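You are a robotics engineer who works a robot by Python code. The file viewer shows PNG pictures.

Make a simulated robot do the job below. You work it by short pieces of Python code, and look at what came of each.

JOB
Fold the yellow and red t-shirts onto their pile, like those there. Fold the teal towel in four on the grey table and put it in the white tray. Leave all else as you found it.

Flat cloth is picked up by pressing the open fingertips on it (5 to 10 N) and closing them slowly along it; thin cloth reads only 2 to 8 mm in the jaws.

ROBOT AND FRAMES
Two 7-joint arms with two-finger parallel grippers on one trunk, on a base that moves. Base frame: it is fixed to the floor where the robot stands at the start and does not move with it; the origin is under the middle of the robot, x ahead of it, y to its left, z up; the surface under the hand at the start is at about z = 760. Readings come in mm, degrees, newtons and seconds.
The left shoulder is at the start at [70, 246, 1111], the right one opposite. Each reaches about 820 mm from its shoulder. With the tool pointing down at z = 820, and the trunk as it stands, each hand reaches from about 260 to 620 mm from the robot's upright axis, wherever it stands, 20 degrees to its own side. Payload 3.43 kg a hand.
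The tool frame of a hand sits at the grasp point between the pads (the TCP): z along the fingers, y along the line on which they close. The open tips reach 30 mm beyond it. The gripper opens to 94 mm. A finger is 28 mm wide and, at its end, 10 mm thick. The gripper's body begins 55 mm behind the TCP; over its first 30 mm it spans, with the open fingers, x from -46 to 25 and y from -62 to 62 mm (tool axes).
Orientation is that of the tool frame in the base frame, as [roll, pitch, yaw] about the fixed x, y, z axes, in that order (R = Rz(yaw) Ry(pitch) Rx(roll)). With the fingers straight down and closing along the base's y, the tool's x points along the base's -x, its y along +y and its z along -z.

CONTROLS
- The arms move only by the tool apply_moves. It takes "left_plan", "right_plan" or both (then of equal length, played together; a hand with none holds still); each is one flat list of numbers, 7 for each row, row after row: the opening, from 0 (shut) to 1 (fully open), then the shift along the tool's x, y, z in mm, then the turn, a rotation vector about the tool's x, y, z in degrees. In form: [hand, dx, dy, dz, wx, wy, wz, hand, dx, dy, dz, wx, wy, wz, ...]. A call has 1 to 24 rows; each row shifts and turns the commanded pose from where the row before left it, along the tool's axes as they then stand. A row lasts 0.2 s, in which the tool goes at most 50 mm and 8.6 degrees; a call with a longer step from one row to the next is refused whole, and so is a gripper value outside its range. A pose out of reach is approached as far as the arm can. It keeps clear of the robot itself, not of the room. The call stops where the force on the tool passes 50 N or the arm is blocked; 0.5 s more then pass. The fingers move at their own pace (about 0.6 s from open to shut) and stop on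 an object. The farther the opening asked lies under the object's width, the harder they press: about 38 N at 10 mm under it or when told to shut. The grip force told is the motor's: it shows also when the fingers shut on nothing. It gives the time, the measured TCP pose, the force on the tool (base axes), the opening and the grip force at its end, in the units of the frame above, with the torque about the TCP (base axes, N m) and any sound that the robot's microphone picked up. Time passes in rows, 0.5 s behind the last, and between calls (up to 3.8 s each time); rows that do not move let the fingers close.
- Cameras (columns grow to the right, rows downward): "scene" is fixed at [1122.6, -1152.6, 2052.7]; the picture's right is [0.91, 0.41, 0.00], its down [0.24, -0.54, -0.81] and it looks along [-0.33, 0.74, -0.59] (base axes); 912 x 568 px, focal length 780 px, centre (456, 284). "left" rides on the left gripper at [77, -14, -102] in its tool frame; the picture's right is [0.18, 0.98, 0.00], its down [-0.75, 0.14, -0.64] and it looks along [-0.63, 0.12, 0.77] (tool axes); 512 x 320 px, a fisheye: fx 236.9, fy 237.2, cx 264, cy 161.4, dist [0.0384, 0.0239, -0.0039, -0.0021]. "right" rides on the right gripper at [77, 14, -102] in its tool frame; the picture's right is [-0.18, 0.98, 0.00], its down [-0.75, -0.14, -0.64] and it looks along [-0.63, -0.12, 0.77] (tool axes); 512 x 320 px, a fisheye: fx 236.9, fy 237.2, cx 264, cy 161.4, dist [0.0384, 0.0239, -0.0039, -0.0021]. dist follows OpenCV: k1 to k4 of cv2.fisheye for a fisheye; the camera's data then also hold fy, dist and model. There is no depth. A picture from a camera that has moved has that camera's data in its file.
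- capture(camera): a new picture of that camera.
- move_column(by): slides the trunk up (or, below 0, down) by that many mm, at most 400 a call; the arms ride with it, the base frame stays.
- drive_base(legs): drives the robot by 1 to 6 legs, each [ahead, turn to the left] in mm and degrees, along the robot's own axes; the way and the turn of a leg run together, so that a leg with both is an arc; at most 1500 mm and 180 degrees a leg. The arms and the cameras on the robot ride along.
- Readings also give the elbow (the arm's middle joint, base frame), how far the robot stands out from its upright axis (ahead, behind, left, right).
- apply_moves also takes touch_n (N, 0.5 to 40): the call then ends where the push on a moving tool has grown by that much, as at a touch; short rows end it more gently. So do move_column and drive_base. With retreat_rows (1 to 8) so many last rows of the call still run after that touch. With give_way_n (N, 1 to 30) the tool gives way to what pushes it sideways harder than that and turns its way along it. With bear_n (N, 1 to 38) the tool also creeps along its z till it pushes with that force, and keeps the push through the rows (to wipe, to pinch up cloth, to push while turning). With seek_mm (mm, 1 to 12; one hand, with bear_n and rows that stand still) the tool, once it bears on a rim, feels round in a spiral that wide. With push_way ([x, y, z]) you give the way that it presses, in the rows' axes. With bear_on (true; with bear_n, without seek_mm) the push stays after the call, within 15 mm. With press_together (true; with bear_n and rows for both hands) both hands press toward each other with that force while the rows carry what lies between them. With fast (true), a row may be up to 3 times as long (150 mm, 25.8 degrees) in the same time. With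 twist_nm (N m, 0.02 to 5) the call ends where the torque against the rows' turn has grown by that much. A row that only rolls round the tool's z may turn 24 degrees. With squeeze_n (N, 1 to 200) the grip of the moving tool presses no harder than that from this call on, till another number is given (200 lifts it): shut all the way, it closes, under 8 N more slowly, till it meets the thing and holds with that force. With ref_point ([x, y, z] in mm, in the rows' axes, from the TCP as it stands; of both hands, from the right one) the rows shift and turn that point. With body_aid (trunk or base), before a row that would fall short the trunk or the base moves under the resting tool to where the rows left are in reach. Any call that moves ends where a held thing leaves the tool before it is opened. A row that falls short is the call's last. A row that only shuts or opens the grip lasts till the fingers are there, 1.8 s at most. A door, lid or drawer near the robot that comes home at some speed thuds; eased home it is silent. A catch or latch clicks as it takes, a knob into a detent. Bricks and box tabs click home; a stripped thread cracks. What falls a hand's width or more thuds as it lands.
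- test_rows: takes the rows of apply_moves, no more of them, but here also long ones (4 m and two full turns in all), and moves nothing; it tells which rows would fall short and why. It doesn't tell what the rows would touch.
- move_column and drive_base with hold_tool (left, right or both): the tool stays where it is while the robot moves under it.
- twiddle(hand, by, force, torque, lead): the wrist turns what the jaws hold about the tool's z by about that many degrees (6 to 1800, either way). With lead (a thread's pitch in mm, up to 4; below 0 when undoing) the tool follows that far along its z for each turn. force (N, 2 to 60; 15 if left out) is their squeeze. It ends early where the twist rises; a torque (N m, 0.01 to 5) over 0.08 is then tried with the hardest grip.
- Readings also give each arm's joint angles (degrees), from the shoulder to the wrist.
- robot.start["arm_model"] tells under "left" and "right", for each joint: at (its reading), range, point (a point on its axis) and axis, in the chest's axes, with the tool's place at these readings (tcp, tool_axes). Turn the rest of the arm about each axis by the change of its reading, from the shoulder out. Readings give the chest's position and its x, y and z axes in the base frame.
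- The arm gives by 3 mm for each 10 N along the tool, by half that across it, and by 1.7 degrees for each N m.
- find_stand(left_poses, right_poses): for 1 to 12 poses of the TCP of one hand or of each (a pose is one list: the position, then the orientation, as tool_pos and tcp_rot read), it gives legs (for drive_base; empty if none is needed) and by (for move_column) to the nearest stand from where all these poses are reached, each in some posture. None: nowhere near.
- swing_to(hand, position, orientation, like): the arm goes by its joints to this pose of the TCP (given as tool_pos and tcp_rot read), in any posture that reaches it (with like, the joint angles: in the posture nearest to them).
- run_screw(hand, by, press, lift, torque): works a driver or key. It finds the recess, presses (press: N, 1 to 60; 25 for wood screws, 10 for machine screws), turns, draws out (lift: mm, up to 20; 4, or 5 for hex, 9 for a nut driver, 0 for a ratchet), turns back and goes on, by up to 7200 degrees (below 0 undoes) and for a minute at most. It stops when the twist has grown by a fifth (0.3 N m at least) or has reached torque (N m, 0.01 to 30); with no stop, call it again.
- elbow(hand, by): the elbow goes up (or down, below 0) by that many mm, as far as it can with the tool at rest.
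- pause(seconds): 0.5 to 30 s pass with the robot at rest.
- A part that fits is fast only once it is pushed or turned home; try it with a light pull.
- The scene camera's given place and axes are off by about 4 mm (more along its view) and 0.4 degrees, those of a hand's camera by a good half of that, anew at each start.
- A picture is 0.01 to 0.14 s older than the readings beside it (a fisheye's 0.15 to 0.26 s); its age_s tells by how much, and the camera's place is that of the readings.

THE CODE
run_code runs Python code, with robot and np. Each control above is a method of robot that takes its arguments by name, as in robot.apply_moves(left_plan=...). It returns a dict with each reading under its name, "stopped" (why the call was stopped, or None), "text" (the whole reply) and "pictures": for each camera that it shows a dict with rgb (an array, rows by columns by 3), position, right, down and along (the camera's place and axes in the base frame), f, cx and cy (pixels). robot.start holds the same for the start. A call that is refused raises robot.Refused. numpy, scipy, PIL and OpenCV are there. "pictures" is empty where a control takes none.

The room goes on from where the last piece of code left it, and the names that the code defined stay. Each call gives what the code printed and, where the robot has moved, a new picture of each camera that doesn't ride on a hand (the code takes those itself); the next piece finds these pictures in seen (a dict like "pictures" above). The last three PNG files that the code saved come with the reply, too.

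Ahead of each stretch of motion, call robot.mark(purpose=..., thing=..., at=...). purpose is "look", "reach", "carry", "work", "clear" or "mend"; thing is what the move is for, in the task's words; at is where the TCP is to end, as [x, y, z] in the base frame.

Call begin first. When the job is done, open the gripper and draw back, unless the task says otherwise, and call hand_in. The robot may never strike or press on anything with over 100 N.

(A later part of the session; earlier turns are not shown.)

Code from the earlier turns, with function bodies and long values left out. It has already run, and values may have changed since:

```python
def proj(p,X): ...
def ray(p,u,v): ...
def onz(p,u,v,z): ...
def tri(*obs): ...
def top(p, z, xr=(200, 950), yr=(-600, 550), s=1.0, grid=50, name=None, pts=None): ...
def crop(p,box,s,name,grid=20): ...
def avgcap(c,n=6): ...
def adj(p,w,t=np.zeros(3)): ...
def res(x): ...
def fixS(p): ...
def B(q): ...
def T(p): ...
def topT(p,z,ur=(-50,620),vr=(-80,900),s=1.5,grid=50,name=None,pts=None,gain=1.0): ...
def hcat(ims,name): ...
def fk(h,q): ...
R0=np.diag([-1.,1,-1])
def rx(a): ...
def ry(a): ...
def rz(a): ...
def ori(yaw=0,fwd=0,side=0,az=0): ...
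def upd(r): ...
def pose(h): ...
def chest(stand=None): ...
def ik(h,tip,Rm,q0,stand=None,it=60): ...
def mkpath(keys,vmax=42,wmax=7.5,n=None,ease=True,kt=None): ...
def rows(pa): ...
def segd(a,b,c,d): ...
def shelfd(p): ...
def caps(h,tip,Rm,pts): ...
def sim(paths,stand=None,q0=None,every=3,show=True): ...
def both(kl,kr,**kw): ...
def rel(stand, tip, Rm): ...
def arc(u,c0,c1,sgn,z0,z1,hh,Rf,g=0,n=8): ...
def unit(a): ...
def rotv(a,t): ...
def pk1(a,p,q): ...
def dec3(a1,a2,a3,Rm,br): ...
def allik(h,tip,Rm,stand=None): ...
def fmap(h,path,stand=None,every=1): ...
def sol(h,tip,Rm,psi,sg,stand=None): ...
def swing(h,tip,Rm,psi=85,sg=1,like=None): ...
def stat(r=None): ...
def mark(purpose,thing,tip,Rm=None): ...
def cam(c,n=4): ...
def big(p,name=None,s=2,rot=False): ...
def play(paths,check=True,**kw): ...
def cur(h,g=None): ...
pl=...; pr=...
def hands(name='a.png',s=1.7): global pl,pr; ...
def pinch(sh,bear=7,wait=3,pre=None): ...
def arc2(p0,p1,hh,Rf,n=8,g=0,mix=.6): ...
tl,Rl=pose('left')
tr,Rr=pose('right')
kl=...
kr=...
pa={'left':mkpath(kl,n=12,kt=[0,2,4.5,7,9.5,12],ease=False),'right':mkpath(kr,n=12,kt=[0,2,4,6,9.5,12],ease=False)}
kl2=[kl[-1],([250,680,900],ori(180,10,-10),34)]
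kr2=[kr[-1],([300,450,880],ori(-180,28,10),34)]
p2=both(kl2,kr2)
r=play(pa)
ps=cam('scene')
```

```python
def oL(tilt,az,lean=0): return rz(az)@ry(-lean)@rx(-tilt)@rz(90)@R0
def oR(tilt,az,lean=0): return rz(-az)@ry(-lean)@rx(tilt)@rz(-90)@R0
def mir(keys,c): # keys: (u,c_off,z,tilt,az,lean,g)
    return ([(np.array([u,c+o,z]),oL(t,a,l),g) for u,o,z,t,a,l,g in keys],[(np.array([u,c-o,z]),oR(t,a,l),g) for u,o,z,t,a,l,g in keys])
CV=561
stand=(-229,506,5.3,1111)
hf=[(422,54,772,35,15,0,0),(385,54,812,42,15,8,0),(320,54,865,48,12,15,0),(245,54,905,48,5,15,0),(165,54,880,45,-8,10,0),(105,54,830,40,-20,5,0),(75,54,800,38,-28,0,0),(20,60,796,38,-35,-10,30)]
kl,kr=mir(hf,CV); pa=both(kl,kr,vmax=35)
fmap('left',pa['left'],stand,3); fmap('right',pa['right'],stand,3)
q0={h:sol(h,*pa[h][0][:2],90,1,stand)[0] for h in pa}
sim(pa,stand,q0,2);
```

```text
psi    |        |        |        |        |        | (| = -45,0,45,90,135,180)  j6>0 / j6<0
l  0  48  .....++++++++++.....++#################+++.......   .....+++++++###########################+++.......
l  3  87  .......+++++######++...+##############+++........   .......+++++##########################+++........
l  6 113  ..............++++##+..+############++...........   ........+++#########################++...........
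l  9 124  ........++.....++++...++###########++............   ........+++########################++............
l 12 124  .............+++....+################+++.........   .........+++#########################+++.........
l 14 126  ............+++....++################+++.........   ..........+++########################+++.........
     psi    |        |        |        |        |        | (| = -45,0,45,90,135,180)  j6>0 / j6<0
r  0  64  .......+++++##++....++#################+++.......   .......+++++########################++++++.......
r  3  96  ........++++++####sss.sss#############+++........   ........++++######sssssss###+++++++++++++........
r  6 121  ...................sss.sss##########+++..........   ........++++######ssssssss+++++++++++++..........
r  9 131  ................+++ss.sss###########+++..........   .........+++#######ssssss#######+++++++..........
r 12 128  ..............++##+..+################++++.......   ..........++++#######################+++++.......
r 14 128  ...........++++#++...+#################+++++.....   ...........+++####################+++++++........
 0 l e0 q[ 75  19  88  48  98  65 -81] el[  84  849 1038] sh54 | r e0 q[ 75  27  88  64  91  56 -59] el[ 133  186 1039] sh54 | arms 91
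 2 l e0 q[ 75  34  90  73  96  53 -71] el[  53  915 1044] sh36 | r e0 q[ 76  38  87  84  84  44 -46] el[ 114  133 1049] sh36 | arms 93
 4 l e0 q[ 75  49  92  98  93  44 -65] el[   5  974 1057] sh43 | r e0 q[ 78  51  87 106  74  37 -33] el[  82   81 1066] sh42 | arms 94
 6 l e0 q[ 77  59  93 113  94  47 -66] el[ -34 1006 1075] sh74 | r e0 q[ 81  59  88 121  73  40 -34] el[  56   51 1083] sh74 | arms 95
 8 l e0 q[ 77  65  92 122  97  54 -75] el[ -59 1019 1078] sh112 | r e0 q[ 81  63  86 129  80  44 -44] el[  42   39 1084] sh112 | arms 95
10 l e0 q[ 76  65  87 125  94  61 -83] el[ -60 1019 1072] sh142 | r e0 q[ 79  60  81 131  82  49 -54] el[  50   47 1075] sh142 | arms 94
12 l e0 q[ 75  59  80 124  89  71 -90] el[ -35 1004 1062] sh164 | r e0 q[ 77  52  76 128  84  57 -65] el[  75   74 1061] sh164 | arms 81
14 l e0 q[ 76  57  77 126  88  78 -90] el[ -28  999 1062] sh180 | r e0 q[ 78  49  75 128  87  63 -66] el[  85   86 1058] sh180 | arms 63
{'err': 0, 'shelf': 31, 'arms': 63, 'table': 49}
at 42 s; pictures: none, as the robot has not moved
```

```python
kl,kr=mir([(415,58,810,35,15,0,30)],CV)
gl=rel(stand,*kl[0][:2]); gr=rel(stand,*kr[0][:2])
pa=both([cur('left'),([270,660,850],oL(25,40),30),gl+(30,)],[cur('right'),([320,470,840],oR(30,35),30),gr+(30,)])
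sim(pa)
mark('reach','yellow t-shirt',*kl[0][:2])
r=play(pa)
if r:
    r=upd(robot.drive_base(legs=[[75,0]])); stat(r); hands()
    hcat([topT(pl,768,ur=(300,520),vr=(450,700),s=3),topT(pr,768,ur=(300,520),vr=(430,680),s=3)],'b.png')
```

```text
0 l e0 q[97 41 82 94 70 85 23] el[ -38  940 1135] sh35 | r e0 q[ 70  39 106 102  27  91  42] el[  34  123 1037] sh42 | arms 131
 3 l e0 q[95 43 81 96 70 79  8] el[ -45  948 1126] sh44 | r e0 q[ 69  41 107 101  35  83  25] el[  28  113 1036] sh41 | arms 146
 6 l e0 q[ 91  43  81  95  72  69 -15] el[ -45  949 1110] sh63 | r e0 q[ 69  40 106  94  48  74  -4] el[  29  117 1033] sh46 | arms 164
 9 l e0 q[ 82  35  86  76  87  63 -54] el[ -19  913 1074] sh35 | r e0 q[ 68  35 106  80  64  69 -39] el[  38  141 1023] sh23 | arms 130
11 l e0 q[ 78  24  89  57  95  67 -76] el[   4  864 1055] sh25 | r e0 q[ 67  30 107  70  72  69 -57] el[  46  165 1015] sh25 | arms 99
{'err': 0, 'shelf': 23, 'arms': 99, 'table': 87}
l tip [339.3 611.8 810.5] z [ 0.15 -0.55 -0.82] x [ 0.21 -0.79  0.58] F [ 0.7  0.7 -0.1] w 30.9 g 0.1 q [ 79  24  89  57  96  67 -76] el [   4.  866. 1055.]
r tip [340.  494.6 810.4] z [ 0.15  0.55 -0.82] x [0.22 0.79 0.57] F [-1.1 -0.6  0.6] w 29.7 g 0.2 q [ 67  30 106  71  72  68 -56] el [  46.  164. 1016.]
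chest [-305.  499. 1111.] 5.3 t 44.8
l tip [416.5 619.  809.7] z [ 0.15 -0.55 -0.82] x [ 0.21 -0.79  0.58] F [ 0.6  0.9 -0.5] w 30.9 g 0.2 q [ 78  24  89  57  96  67 -76] el [  80.  872. 1055.]
r tip [415.9 501.6 809.5] z [ 0.15  0.55 -0.82] x [0.22 0.79 0.57] F [-0.3 -0.9  0.1] w 29.7 g 0.0 q [ 67  30 106  71  71  68 -56] el [ 122.  170. 1016.]
chest [-227.  506. 1111.] 5.3 t 46.8
at 47 s; pictures: scene, a.png, b.png
```

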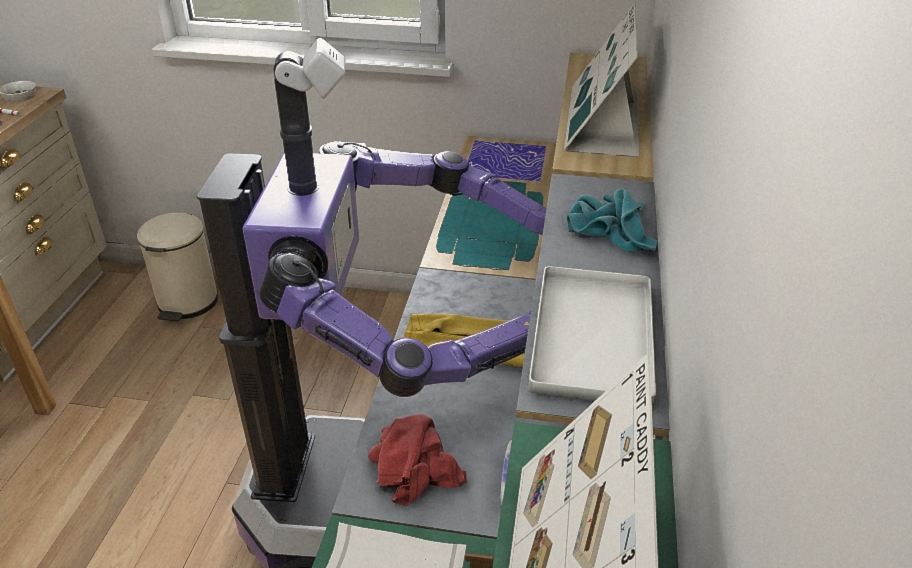

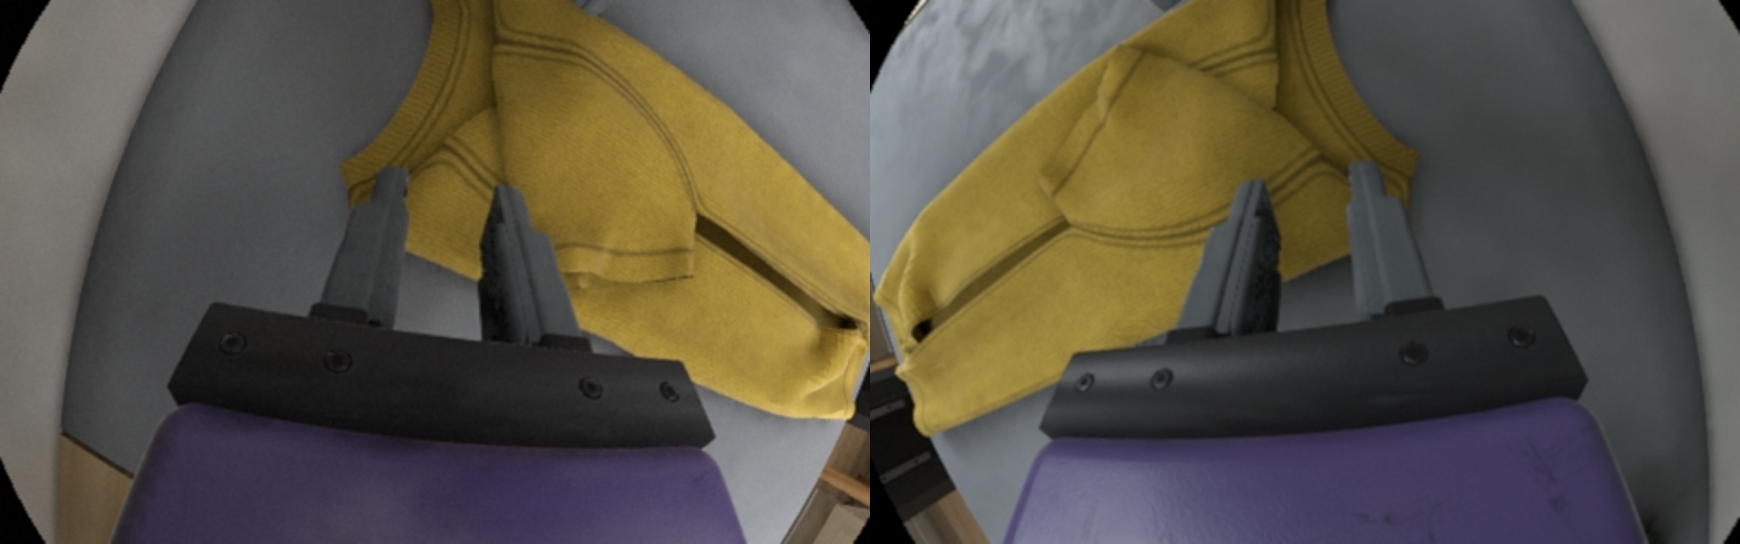

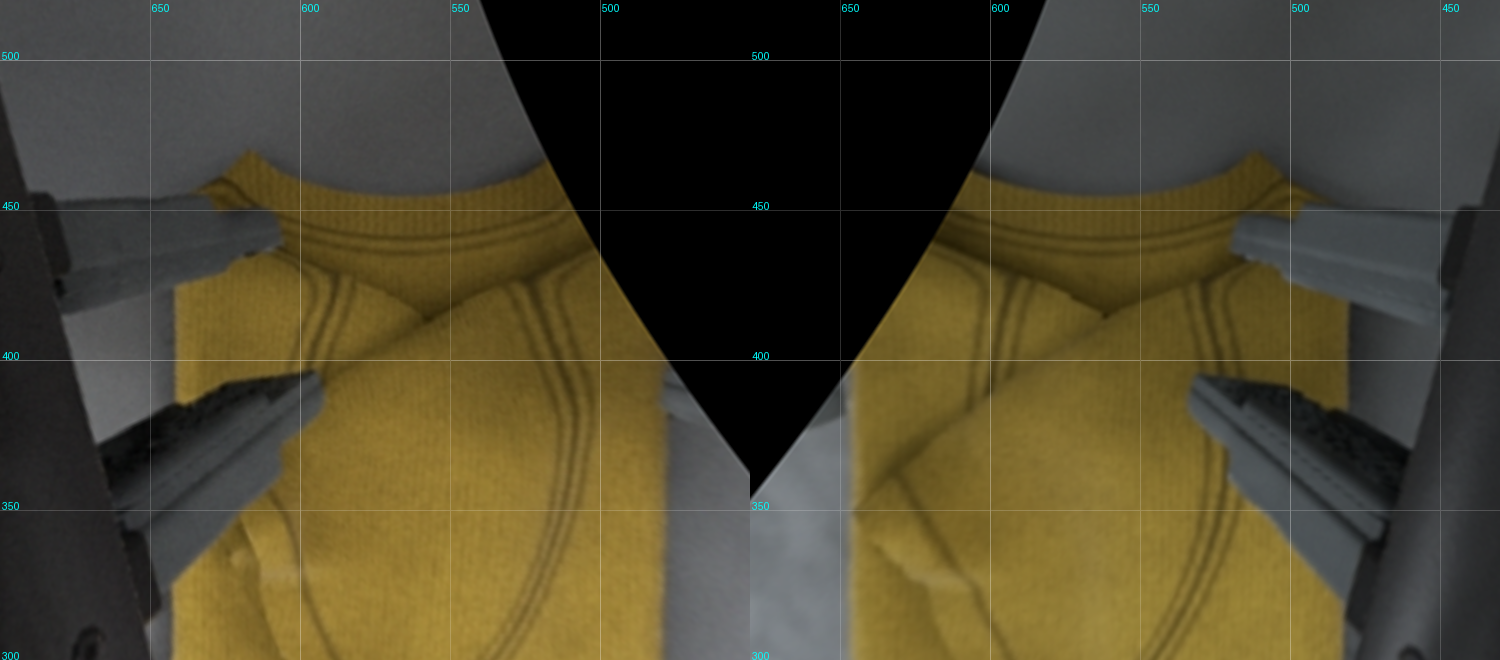

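```python
CV=562
kl,kr=mir([(429,57,778,35,15,0,35)],CV)
pa=both([cur('left')]+kl,[cur('right')]+kr,vmax=14)
mark('reach','yellow t-shirt',*kl[0][:2])
r=play(pa)
mark('work','yellow t-shirt',*kl[0][:2])
r=pinch({'left':[-8,-2,0],'right':[-8,2,0]},wait=5,bear=8); hands()
```

```text
l tip [428.3 619.1 778. ] z [ 0.15 -0.56 -0.82] x [ 0.21 -0.79  0.58] F [ 0.9  0.6 -0.4] w 33.9 g 0.0 q [ 75  19  89  47  97  67 -82] el [  86.  847. 1039.]
r tip [428.1 505.  778.5] z [ 0.15  0.55 -0.82] x [0.21 0.79 0.57] F [-1.2 -0.4  0. ] w 32.7 g 0.0 q [ 66  26 106  62  73  66 -61] el [ 124.  191. 1005.]
chest [-228.  506. 1111.] 5.3 t 48.1
l tip [423.2 608.5 770.9] z [ 0.15 -0.56 -0.82] x [ 0.21 -0.79  0.58] F [2.8 1.3 7.6] w 3.0 g 37.8 q [ 74  18  89  48  97  66 -81] el [  86.  843. 1034.]
r tip [422.7 514.  771.1] z [ 0.16  0.55 -0.82] x [0.21 0.79 0.58] F [ 0.7 -2.4  7.2] w 5.7 g 4.1 q [ 65  25 106  63  73  64 -59] el [ 124.  194. 1001.]
chest [-230.  505. 1111.] 5.3 t 50.8
at 51 s; pictures: scene, a.png
```

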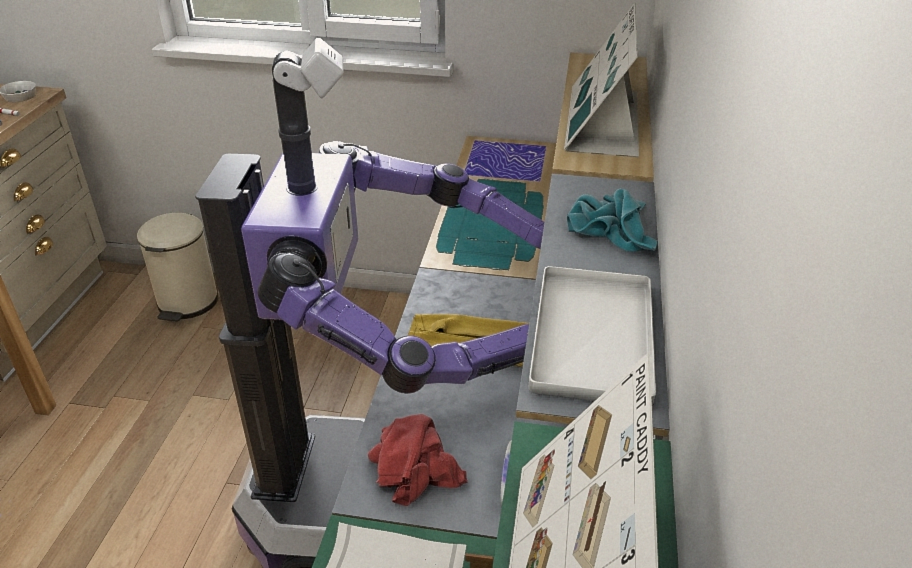

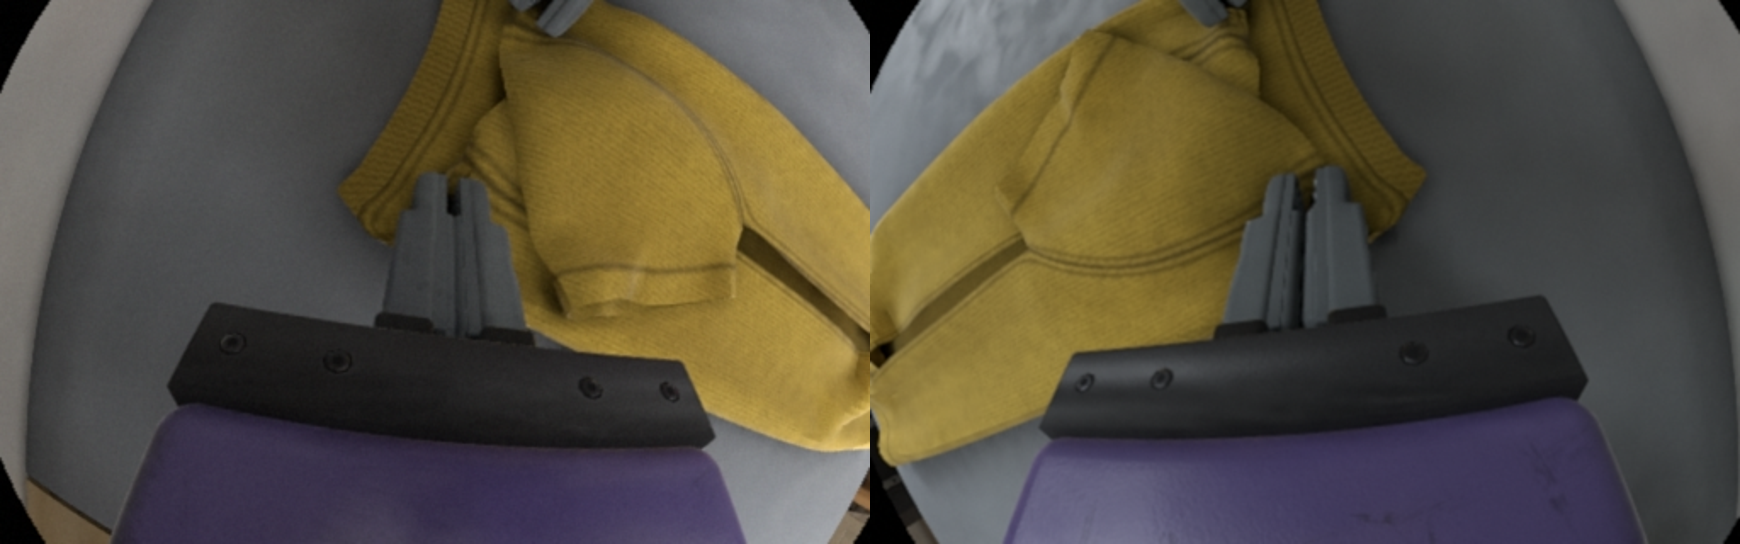

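```python
kl,kr=mir([(388,52,812,42,15,8,0),(325,56,868,48,12,15,0),(250,58,915,48,5,15,0)],CV)
pa=both([cur('left',0)]+kl,[cur('right',0)]+kr,vmax=30)
sim(pa)
mark('work','yellow t-shirt',*kl[-1][:2])
r=play(pa); hands()
ps=cam('scene'); crop(ps,(380,250,560,400),6,'c.png',0)
```

```text
0 l e0 q[ 74  18  89  48  97  65 -81] el[  84  843 1035] sh56 | r e0 q[ 65  25 105  63  73  64 -60] el[ 122  194 1001] sh55 | arms 78
 3 l e0 q[ 74  38  92  80  94  51 -69] el[  40  932 1044] sh31 | r e0 q[ 60  40 108  90  67  54 -47] el[  90  123 1000] sh30 | arms 91
 6 l e0 q[ 75  53  94 104  93  46 -66] el[ -14  988 1061] sh49 | r e0 q[ 58  52 111 113  63  51 -41] el[  56   71 1016] sh49 | arms 100
 9 l e0 q[ 77  61  96 115  95  50 -68] el[ -45 1011 1077] sh80 | r e0 q[ 60  59 113 124  67  54 -41] el[  40   49 1033] sh80 | arms 103
{'err': 0, 'shelf': 30, 'arms': 78, 'table': 48}
l tip [249.4 620.1 910.4] z [ 0.23 -0.72 -0.65] x [-0.13 -0.68  0.72] F [ 0.8  1.4 -1. ] w 3.0 g 38.2 q [ 77  62  95 116  95  50 -68] el [ -44. 1011. 1077.]
r tip [250.3 504.3 912.2] z [ 0.23  0.72 -0.65] x [-0.12  0.69  0.72] F [-1.8 -0.6 -0.3] w 3.3 g 38.2 q [ 60  59 112 124  67  54 -41] el [  41.   49. 1033.]
chest [-228.  506. 1110.] 5.3 t 53.3
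at 54 s; pictures: scene, a.png, c.png
```

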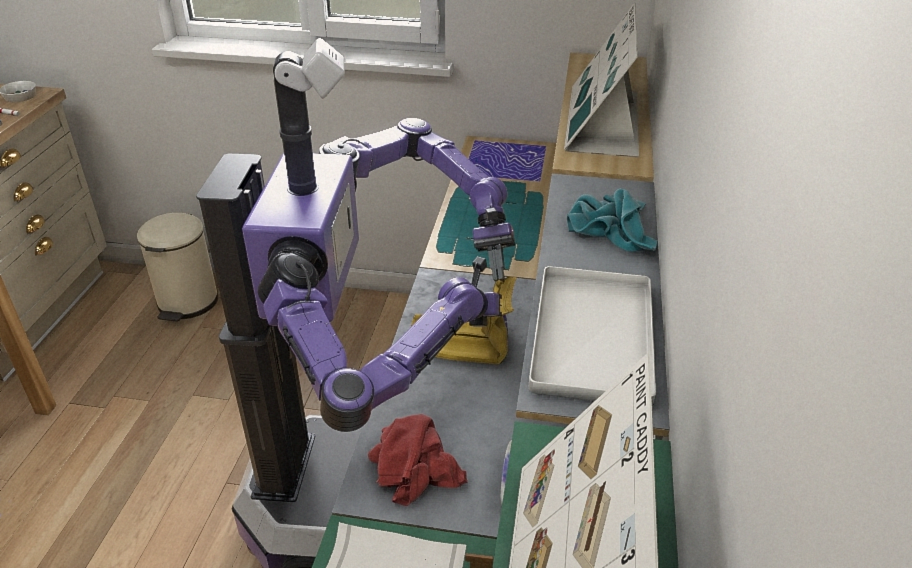

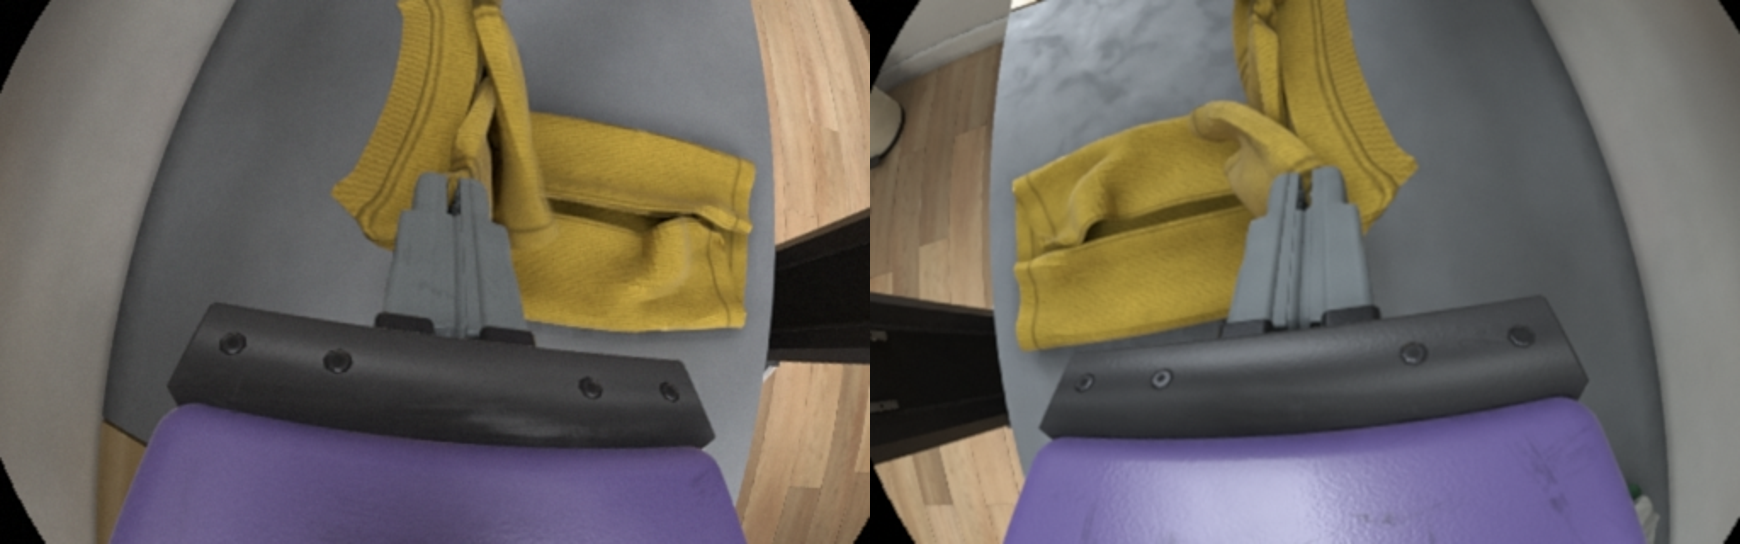

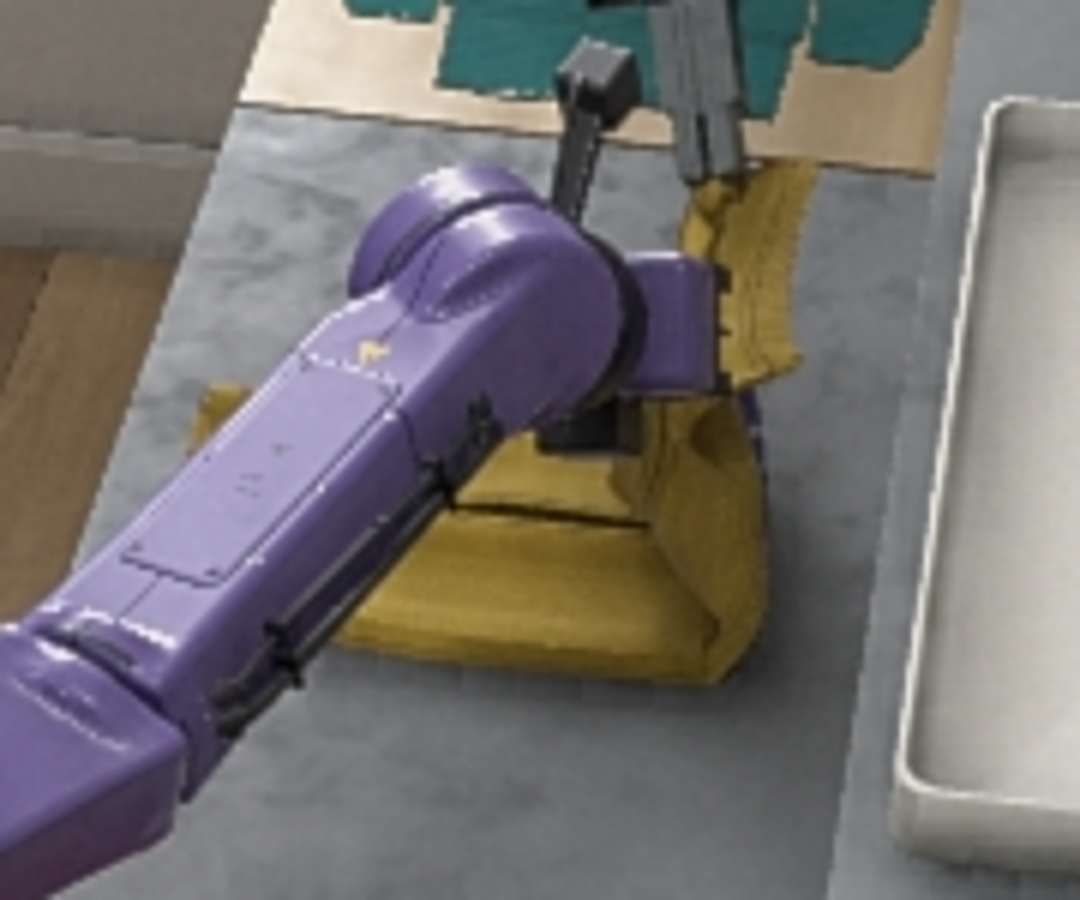

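```python
hcat([topT(pl,768,ur=(-20,260),vr=(450,700),s=3),topT(pr,768,ur=(-20,260),vr=(430,680),s=3)],'b.png')
kl,kr=mir([(175,56,890,47,-8,25,0),(115,54,842,46,-20,36,0),(78,53,806,45,-27,42,0)],CV)
pa=both([cur('left',0)]+kl,[cur('right',0)]+kr,vmax=30)
sim(pa)
print(robot.test_rows(left_plan=rows(pa['left']),right_plan=rows(pa['right']))['text'])
```

```text
0 l e0 q[ 77  61  95 116  95  50 -68] el[ -44 1011 1076] sh80 | r e0 q[ 60  59 112 124  67  54 -41] el[  42   50 1033] sh79 | arms 103
 3 l e0 q[ 72  70  94 127  96  45 -83] el[ -86 1030 1074] sh142 | r e0 q[ 55  65 110 135  64  46 -49] el[  12   28 1034] sh141 | arms 101
 6 l e0 q[  59   77   90  133  105   34 -117] el[-128 1040 1063] sh227 | r e0 q[ 44  70 100 140  56  29 -64] el[ -21   14 1024] sh226 | arms 97
 8 l e0 q[  54   78   88  133  111   31 -133] el[-137 1040 1057] sh259 | r e0 q[ 40  70  96 139  54  22 -71] el[ -29   13 1017] sh259 | arms 96
{'err': 0, 'shelf': 79, 'arms': 96, 'table': 41}
every row is in reach
at 54 s; pictures: scene, b.png
```

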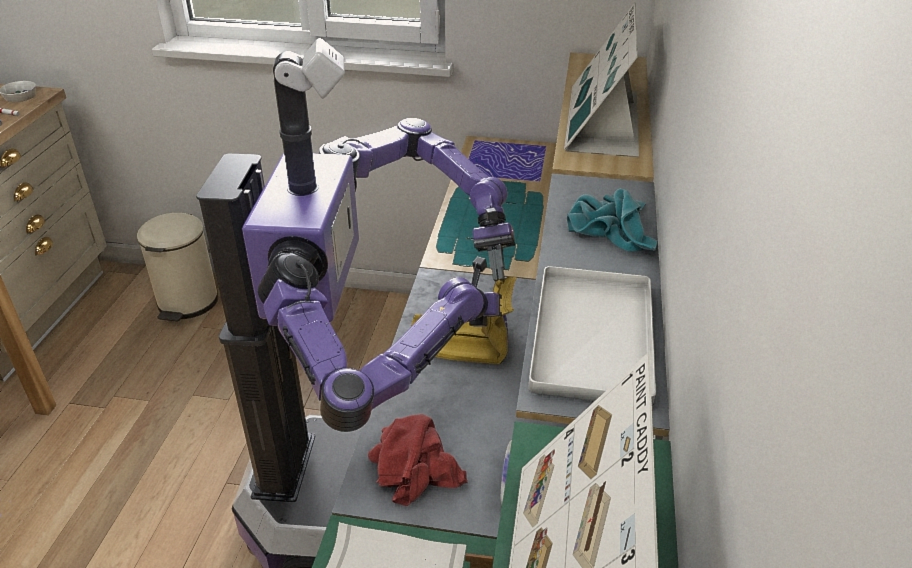

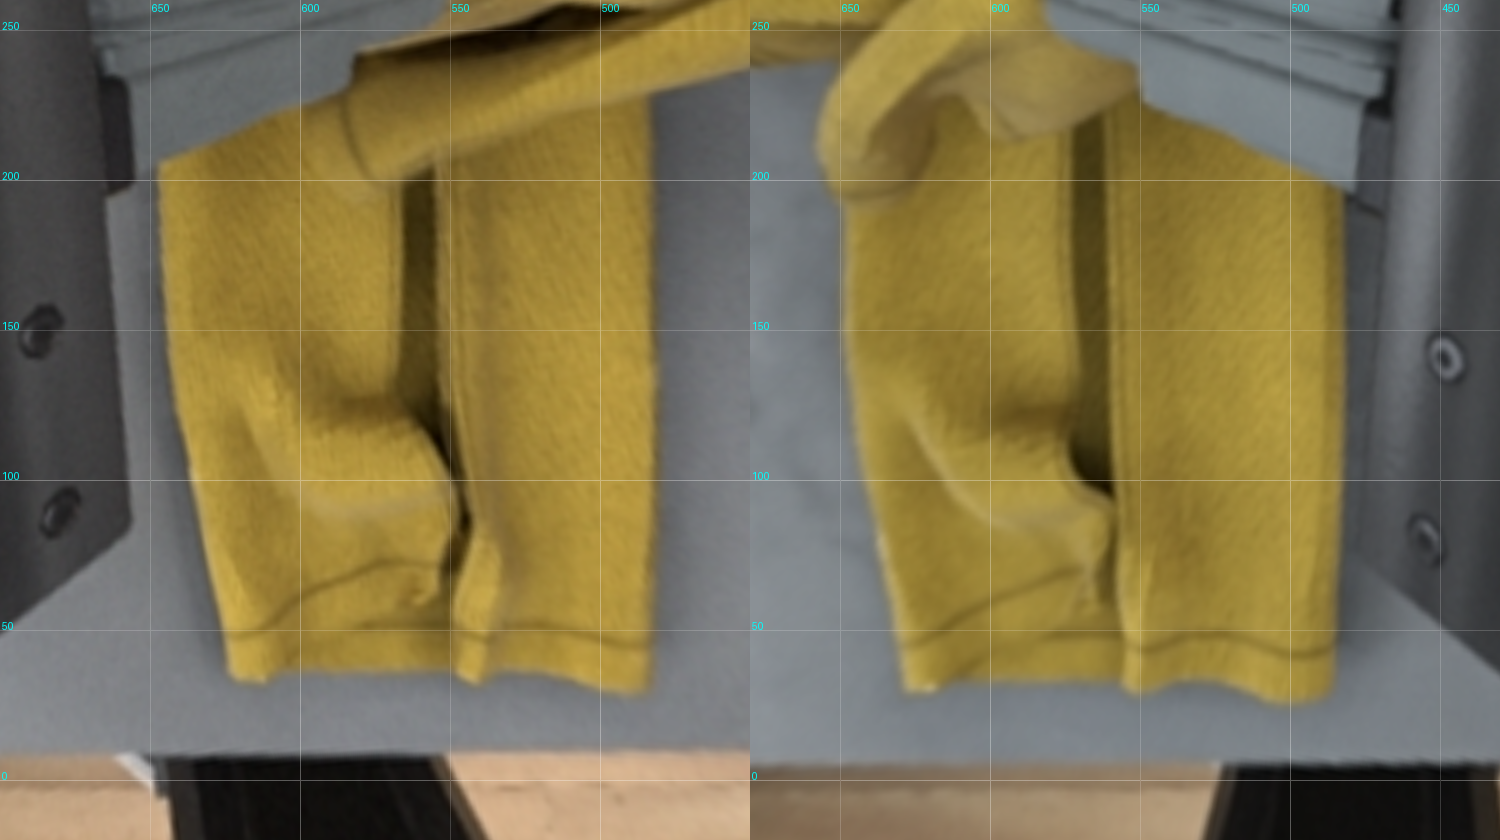

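```python
kl,kr=mir([(175,56,890,47,-8,25,0),(118,54,842,46,-20,36,0),(82,53,804,45,-27,42,0)],CV)
pa=both([cur('left',0)]+kl,[cur('right',0)]+kr,vmax=30)
mark('work','yellow t-shirt',*kl[-1][:2])
r=play(pa); hands()
ps=cam('scene'); crop(ps,(380,250,560,400),6,'c.png',0)
```

```text
l tip [ 82.6 615.9 803.7] z [ 0.1  -0.84 -0.53] x [-0.74 -0.42  0.52] F [ 1.1  1.8 -0.3] w 2.7 g 37.6 q [  55   78   87  132  110   31 -133] el [-132. 1039. 1057.]
r tip [ 82.9 509.  803.8] z [ 0.1   0.84 -0.52] x [-0.74  0.42  0.52] F [-1.1 -1.7 -0.3] w 3.0 g 38.0 q [ 42  70  95 138  55  21 -72] el [ -26.   14. 1018.]
chest [-228.  506. 1111.] 5.3 t 56.4
at 56 s; pictures: scene, a.png, c.png
```

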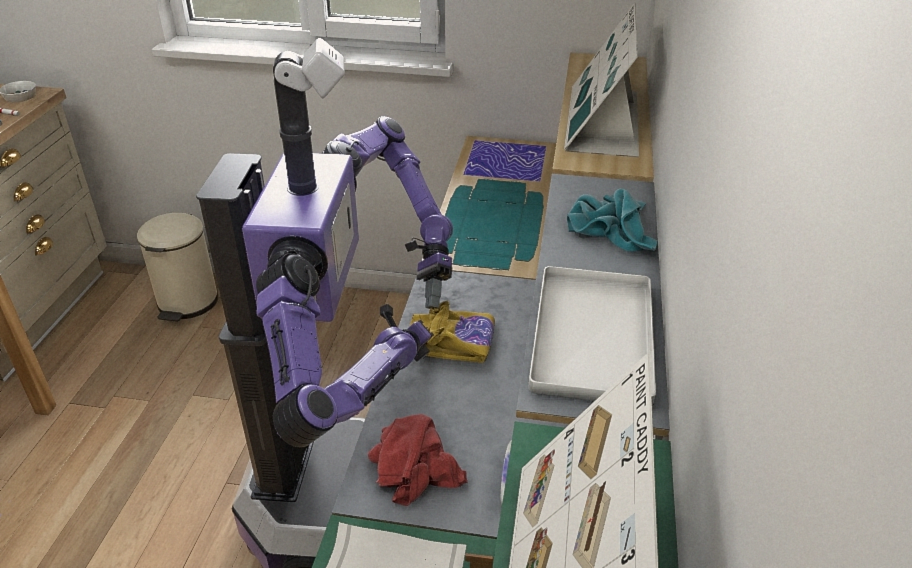

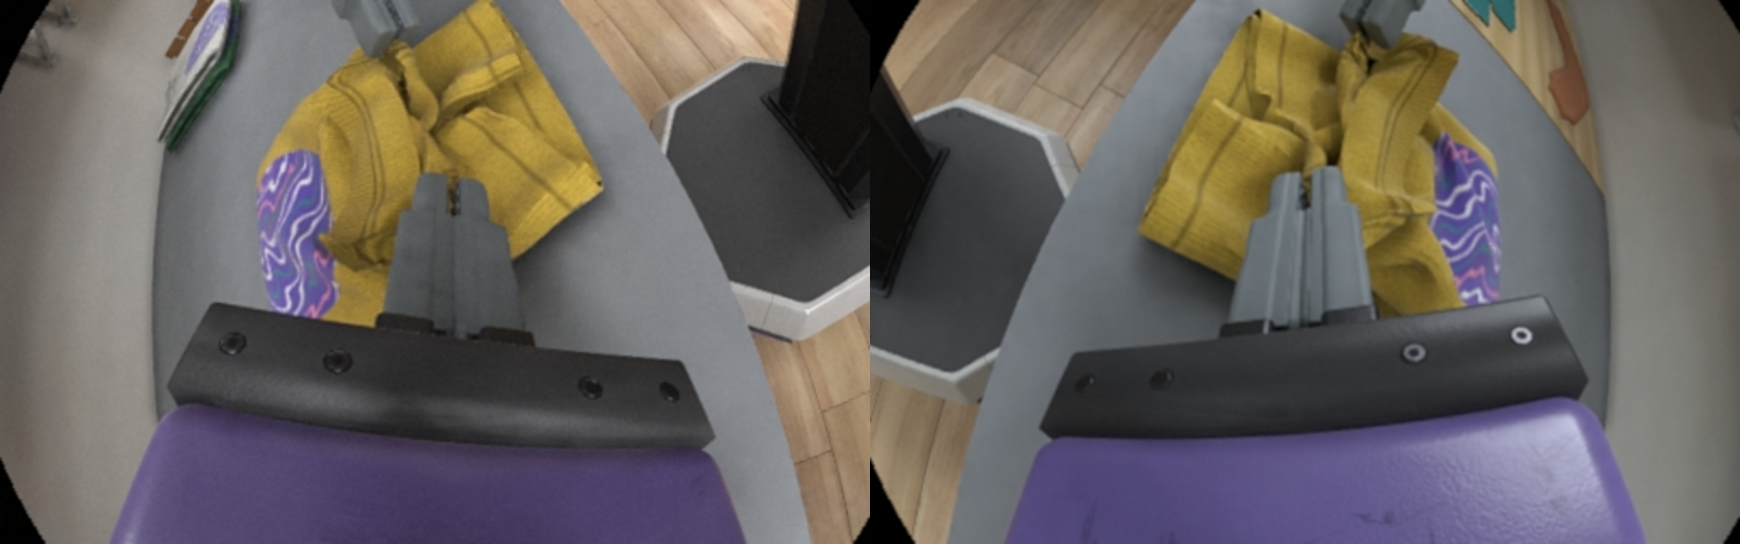

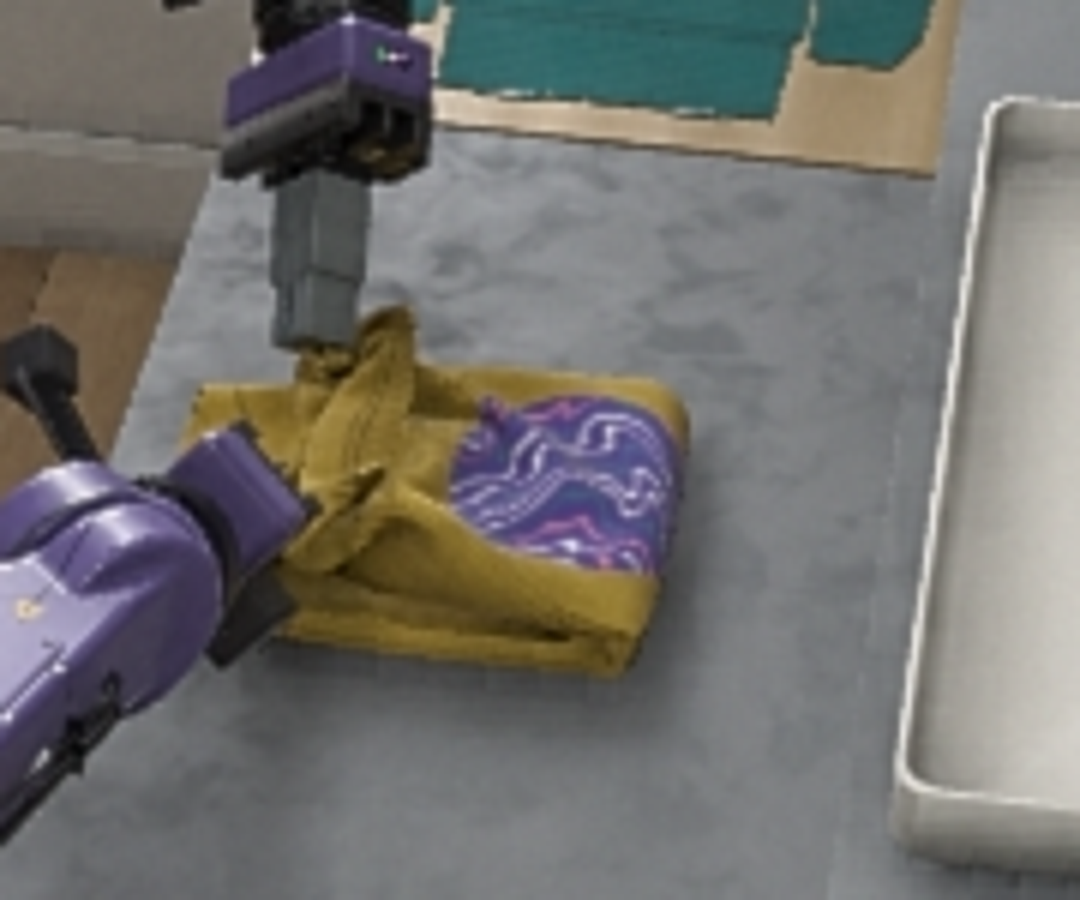

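```python
print(T(onz(ps,495,320,778)),T(onz(ps,486,357,775)))
kl,kr=mir([(80,62,800,44,-25,42,0),(70,65,798,44,-25,36,22),(50,67,795,42,-25,26,26),(30,72,800,40,-25,15,28)],CV)
pa={'left':mkpath([cur('left',0)]+kl,n=9,kt=[0,2,4.5,7,9],ease=False),'right':mkpath([cur('right',0)]+kr,n=9,kt=[0,2,4.5,7,9],ease=False)}
kl2=[kl[-1],([50,680,860],oL(30,-10,10),40),([120,740,900],oL(25,10,0),50)]
kr2=[kr[-1],([50,470,850],oR(30,-40,5),50),([130,520,870],ori(-10,-5,8),94)]
p2=both(kl2,kr2)
for h in pa: pa[h]+=p2[h][1:]
sim(pa)
mark('clear','yellow t-shirt',*kr2[-1][:2])
r=play(pa); hands()
ps=cam('scene'); crop(ps,(380,250,560,400),6,'c.png',0)
hcat([topT(pl,782,ur=(-20,280),vr=(450,700),s=2.6),topT(pr,782,ur=(-20,280),vr=(430,680),s=2.6)],'b.png')
```

```text
[243.18737607 625.43882735 778.        ] [239.47483778 486.66466401 775.        ]
 0 l e0 q[  55   77   87  132  110   31 -133] el[-133 1039 1057] sh256 | r e0 q[ 42  70  95 138  55  21 -72] el[ -26   14 1018] sh257 | arms 97
 3 l e0 q[  55   80   86  133  108   30 -128] el[-143 1042 1063] sh265 | r e0 q[ 39  72  96 140  49  23 -65] el[ -36    9 1022] sh265 | arms 117
 6 l e0 q[  59   80   84  136   96   37 -112] el[-140 1042 1067] sh259 | r e0 q[ 41  71  96 142  51  33 -63] el[ -30   11 1021] sh259 | arms 121
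 9 l e0 q[ 64  79  83 139  84  52 -94] el[-132 1041 1070] sh247 | r e14 q[ 45  68  97 143  54  50 -58] el[ -15   19 1019] sh243 | arms 130
12 l e28 q[ 69  86  87 143  79  58 -81] el[-163 1047 1092] sh234 | r e0 q[ 61  62 101 141  68  77 -73] el[  29   39 1037] sh181 | arms 166
15 l e32 q[ 75  90  94 143  79  69 -69] el[-180 1048 1105] sh213 | r e0 q[ 73  50  98 133  65  92 -91] el[  82   83 1055] sh149 | arms 161
18 l e0 q[ 79  86  98 137  80  80 -62] el[-159 1048 1106] sh181 | r e0 q[  83   36   92  123   60   99 -107] el[ 126  144 1081] sh130 | arms 154
19 l e0 q[ 80  85  98 135  80  82 -61] el[-154 1047 1105] sh172 | r e0 q[  84   34   91  121   59   99 -109] el[ 131  154 1086] sh127 | arms 148
{'err': 46, 'shelf': 127, 'arms': 97, 'table': 36}
NOT RUN 0 left hand would fall short: row 12, 13, 14 (row 12: joint 4 at its end (1 is at the shoulder); short by 16.0 mm and 4.0 degrees; another posture of the arm reaches the last pose; with body_aid the robot looks for a place from which the rows are in reach)
right hand would fall short: row 9 (row 9: joint 4 at its end (1 is at the shoulder); short by 6.0 mm and 3.0 degrees; another posture of the arm reaches the last pose; with body_aid the robot looks for a place from which the rows are in reach)
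at 56 s; pictures: scene, a.png, c.png, b.png
```

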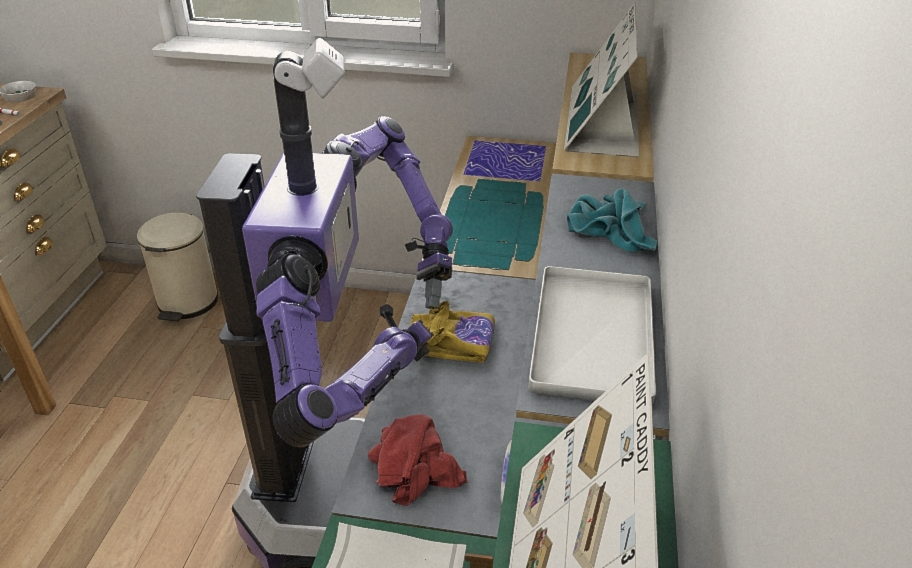

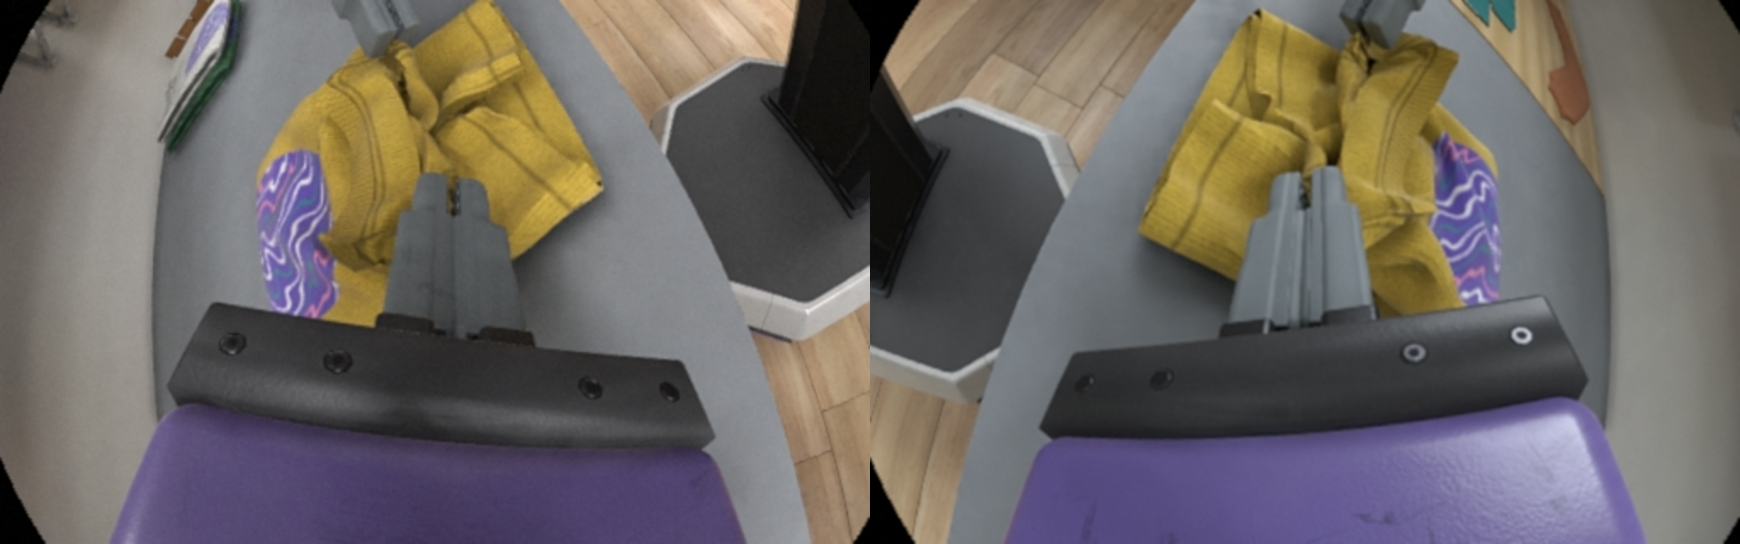

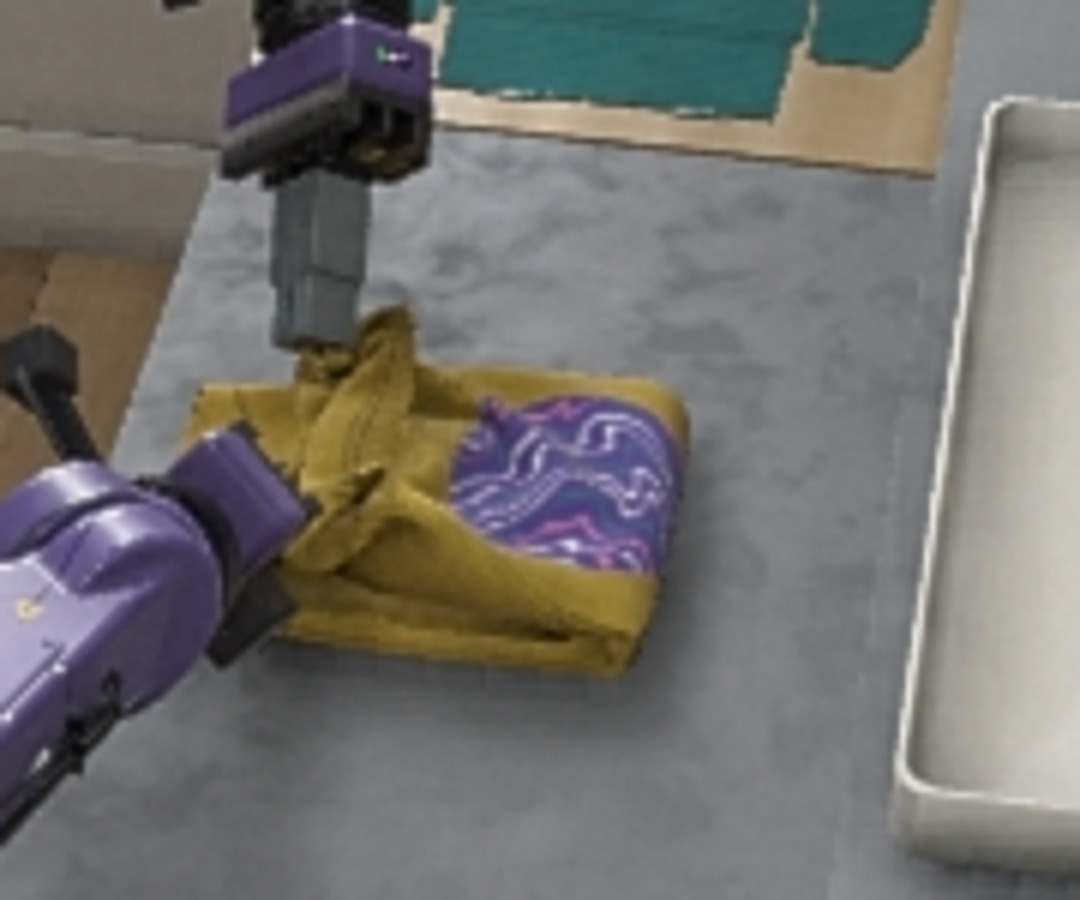

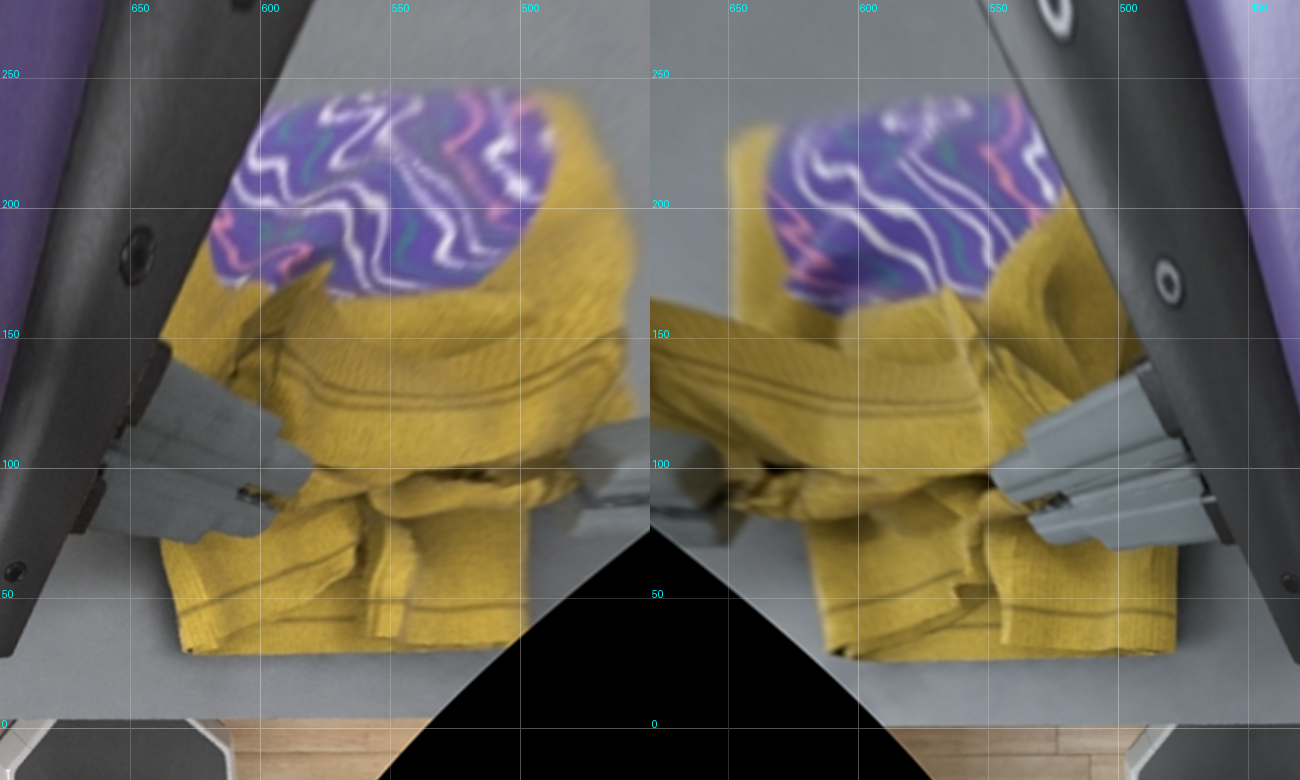

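```python
kl,kr=mir([(80,62,800,44,-27,42,0),(70,65,798,44,-30,36,22),(52,67,795,42,-35,26,26),(36,72,802,40,-40,15,28)],CV)
pa={'left':mkpath([cur('left',0)]+kl,n=9,kt=[0,2,4.5,7,9],ease=False),'right':mkpath([cur('right',0)]+kr,n=9,kt=[0,2,4.5,7,9],ease=False)}
kl2=[kl[-1],([70,690,845],oL(30,-30,-5),40),([170,740,880],oL(20,0,0),50)]
kr2=[kr[-1],([60,480,845],oR(30,-55,0),50),([140,530,865],ori(-5,-5,6),94)]
p2=both(kl2,kr2)
for h in pa: pa[h]+=p2[h][1:]
sim(pa,show=False)
mark('clear','yellow t-shirt',*kr2[-1][:2])
r=play(pa)
if r:
    hands()
    ps=cam('scene'); crop(ps,(380,250,560,400),5,'c.png',0)
    hcat([topT(pl,782,ur=(-20,280),vr=(450,700),s=2.2),topT(pr,782,ur=(-20,280),vr=(430,680),s=2.2)],'b.png')
```

```text
{'err': 0, 'shelf': 106, 'arms': 97, 'table': 36}
l tip [170.2 740.1 880.1] z [ 0.   -0.35 -0.94] x [-0.   -0.94  0.35] F [-0.3  0.5 -0.3] w 50.7 g 0.0 q [ 85  72  91 122  76  87 -73] el [ -88. 1033. 1101.]
r tip [139.3 530.4 864.7] z [-0.09  0.1  -0.99] x [-0.99  0.07  0.1 ] F [-0.2 -0.4 -0.7] w 93.6 g 0.0 q [  89   30   86  116   63   96 -114] el [ 139.  173. 1104.]
chest [-228.  506. 1112.] 5.3 t 60.7
at 61 s; pictures: scene, a.png, c.png, b.png
```

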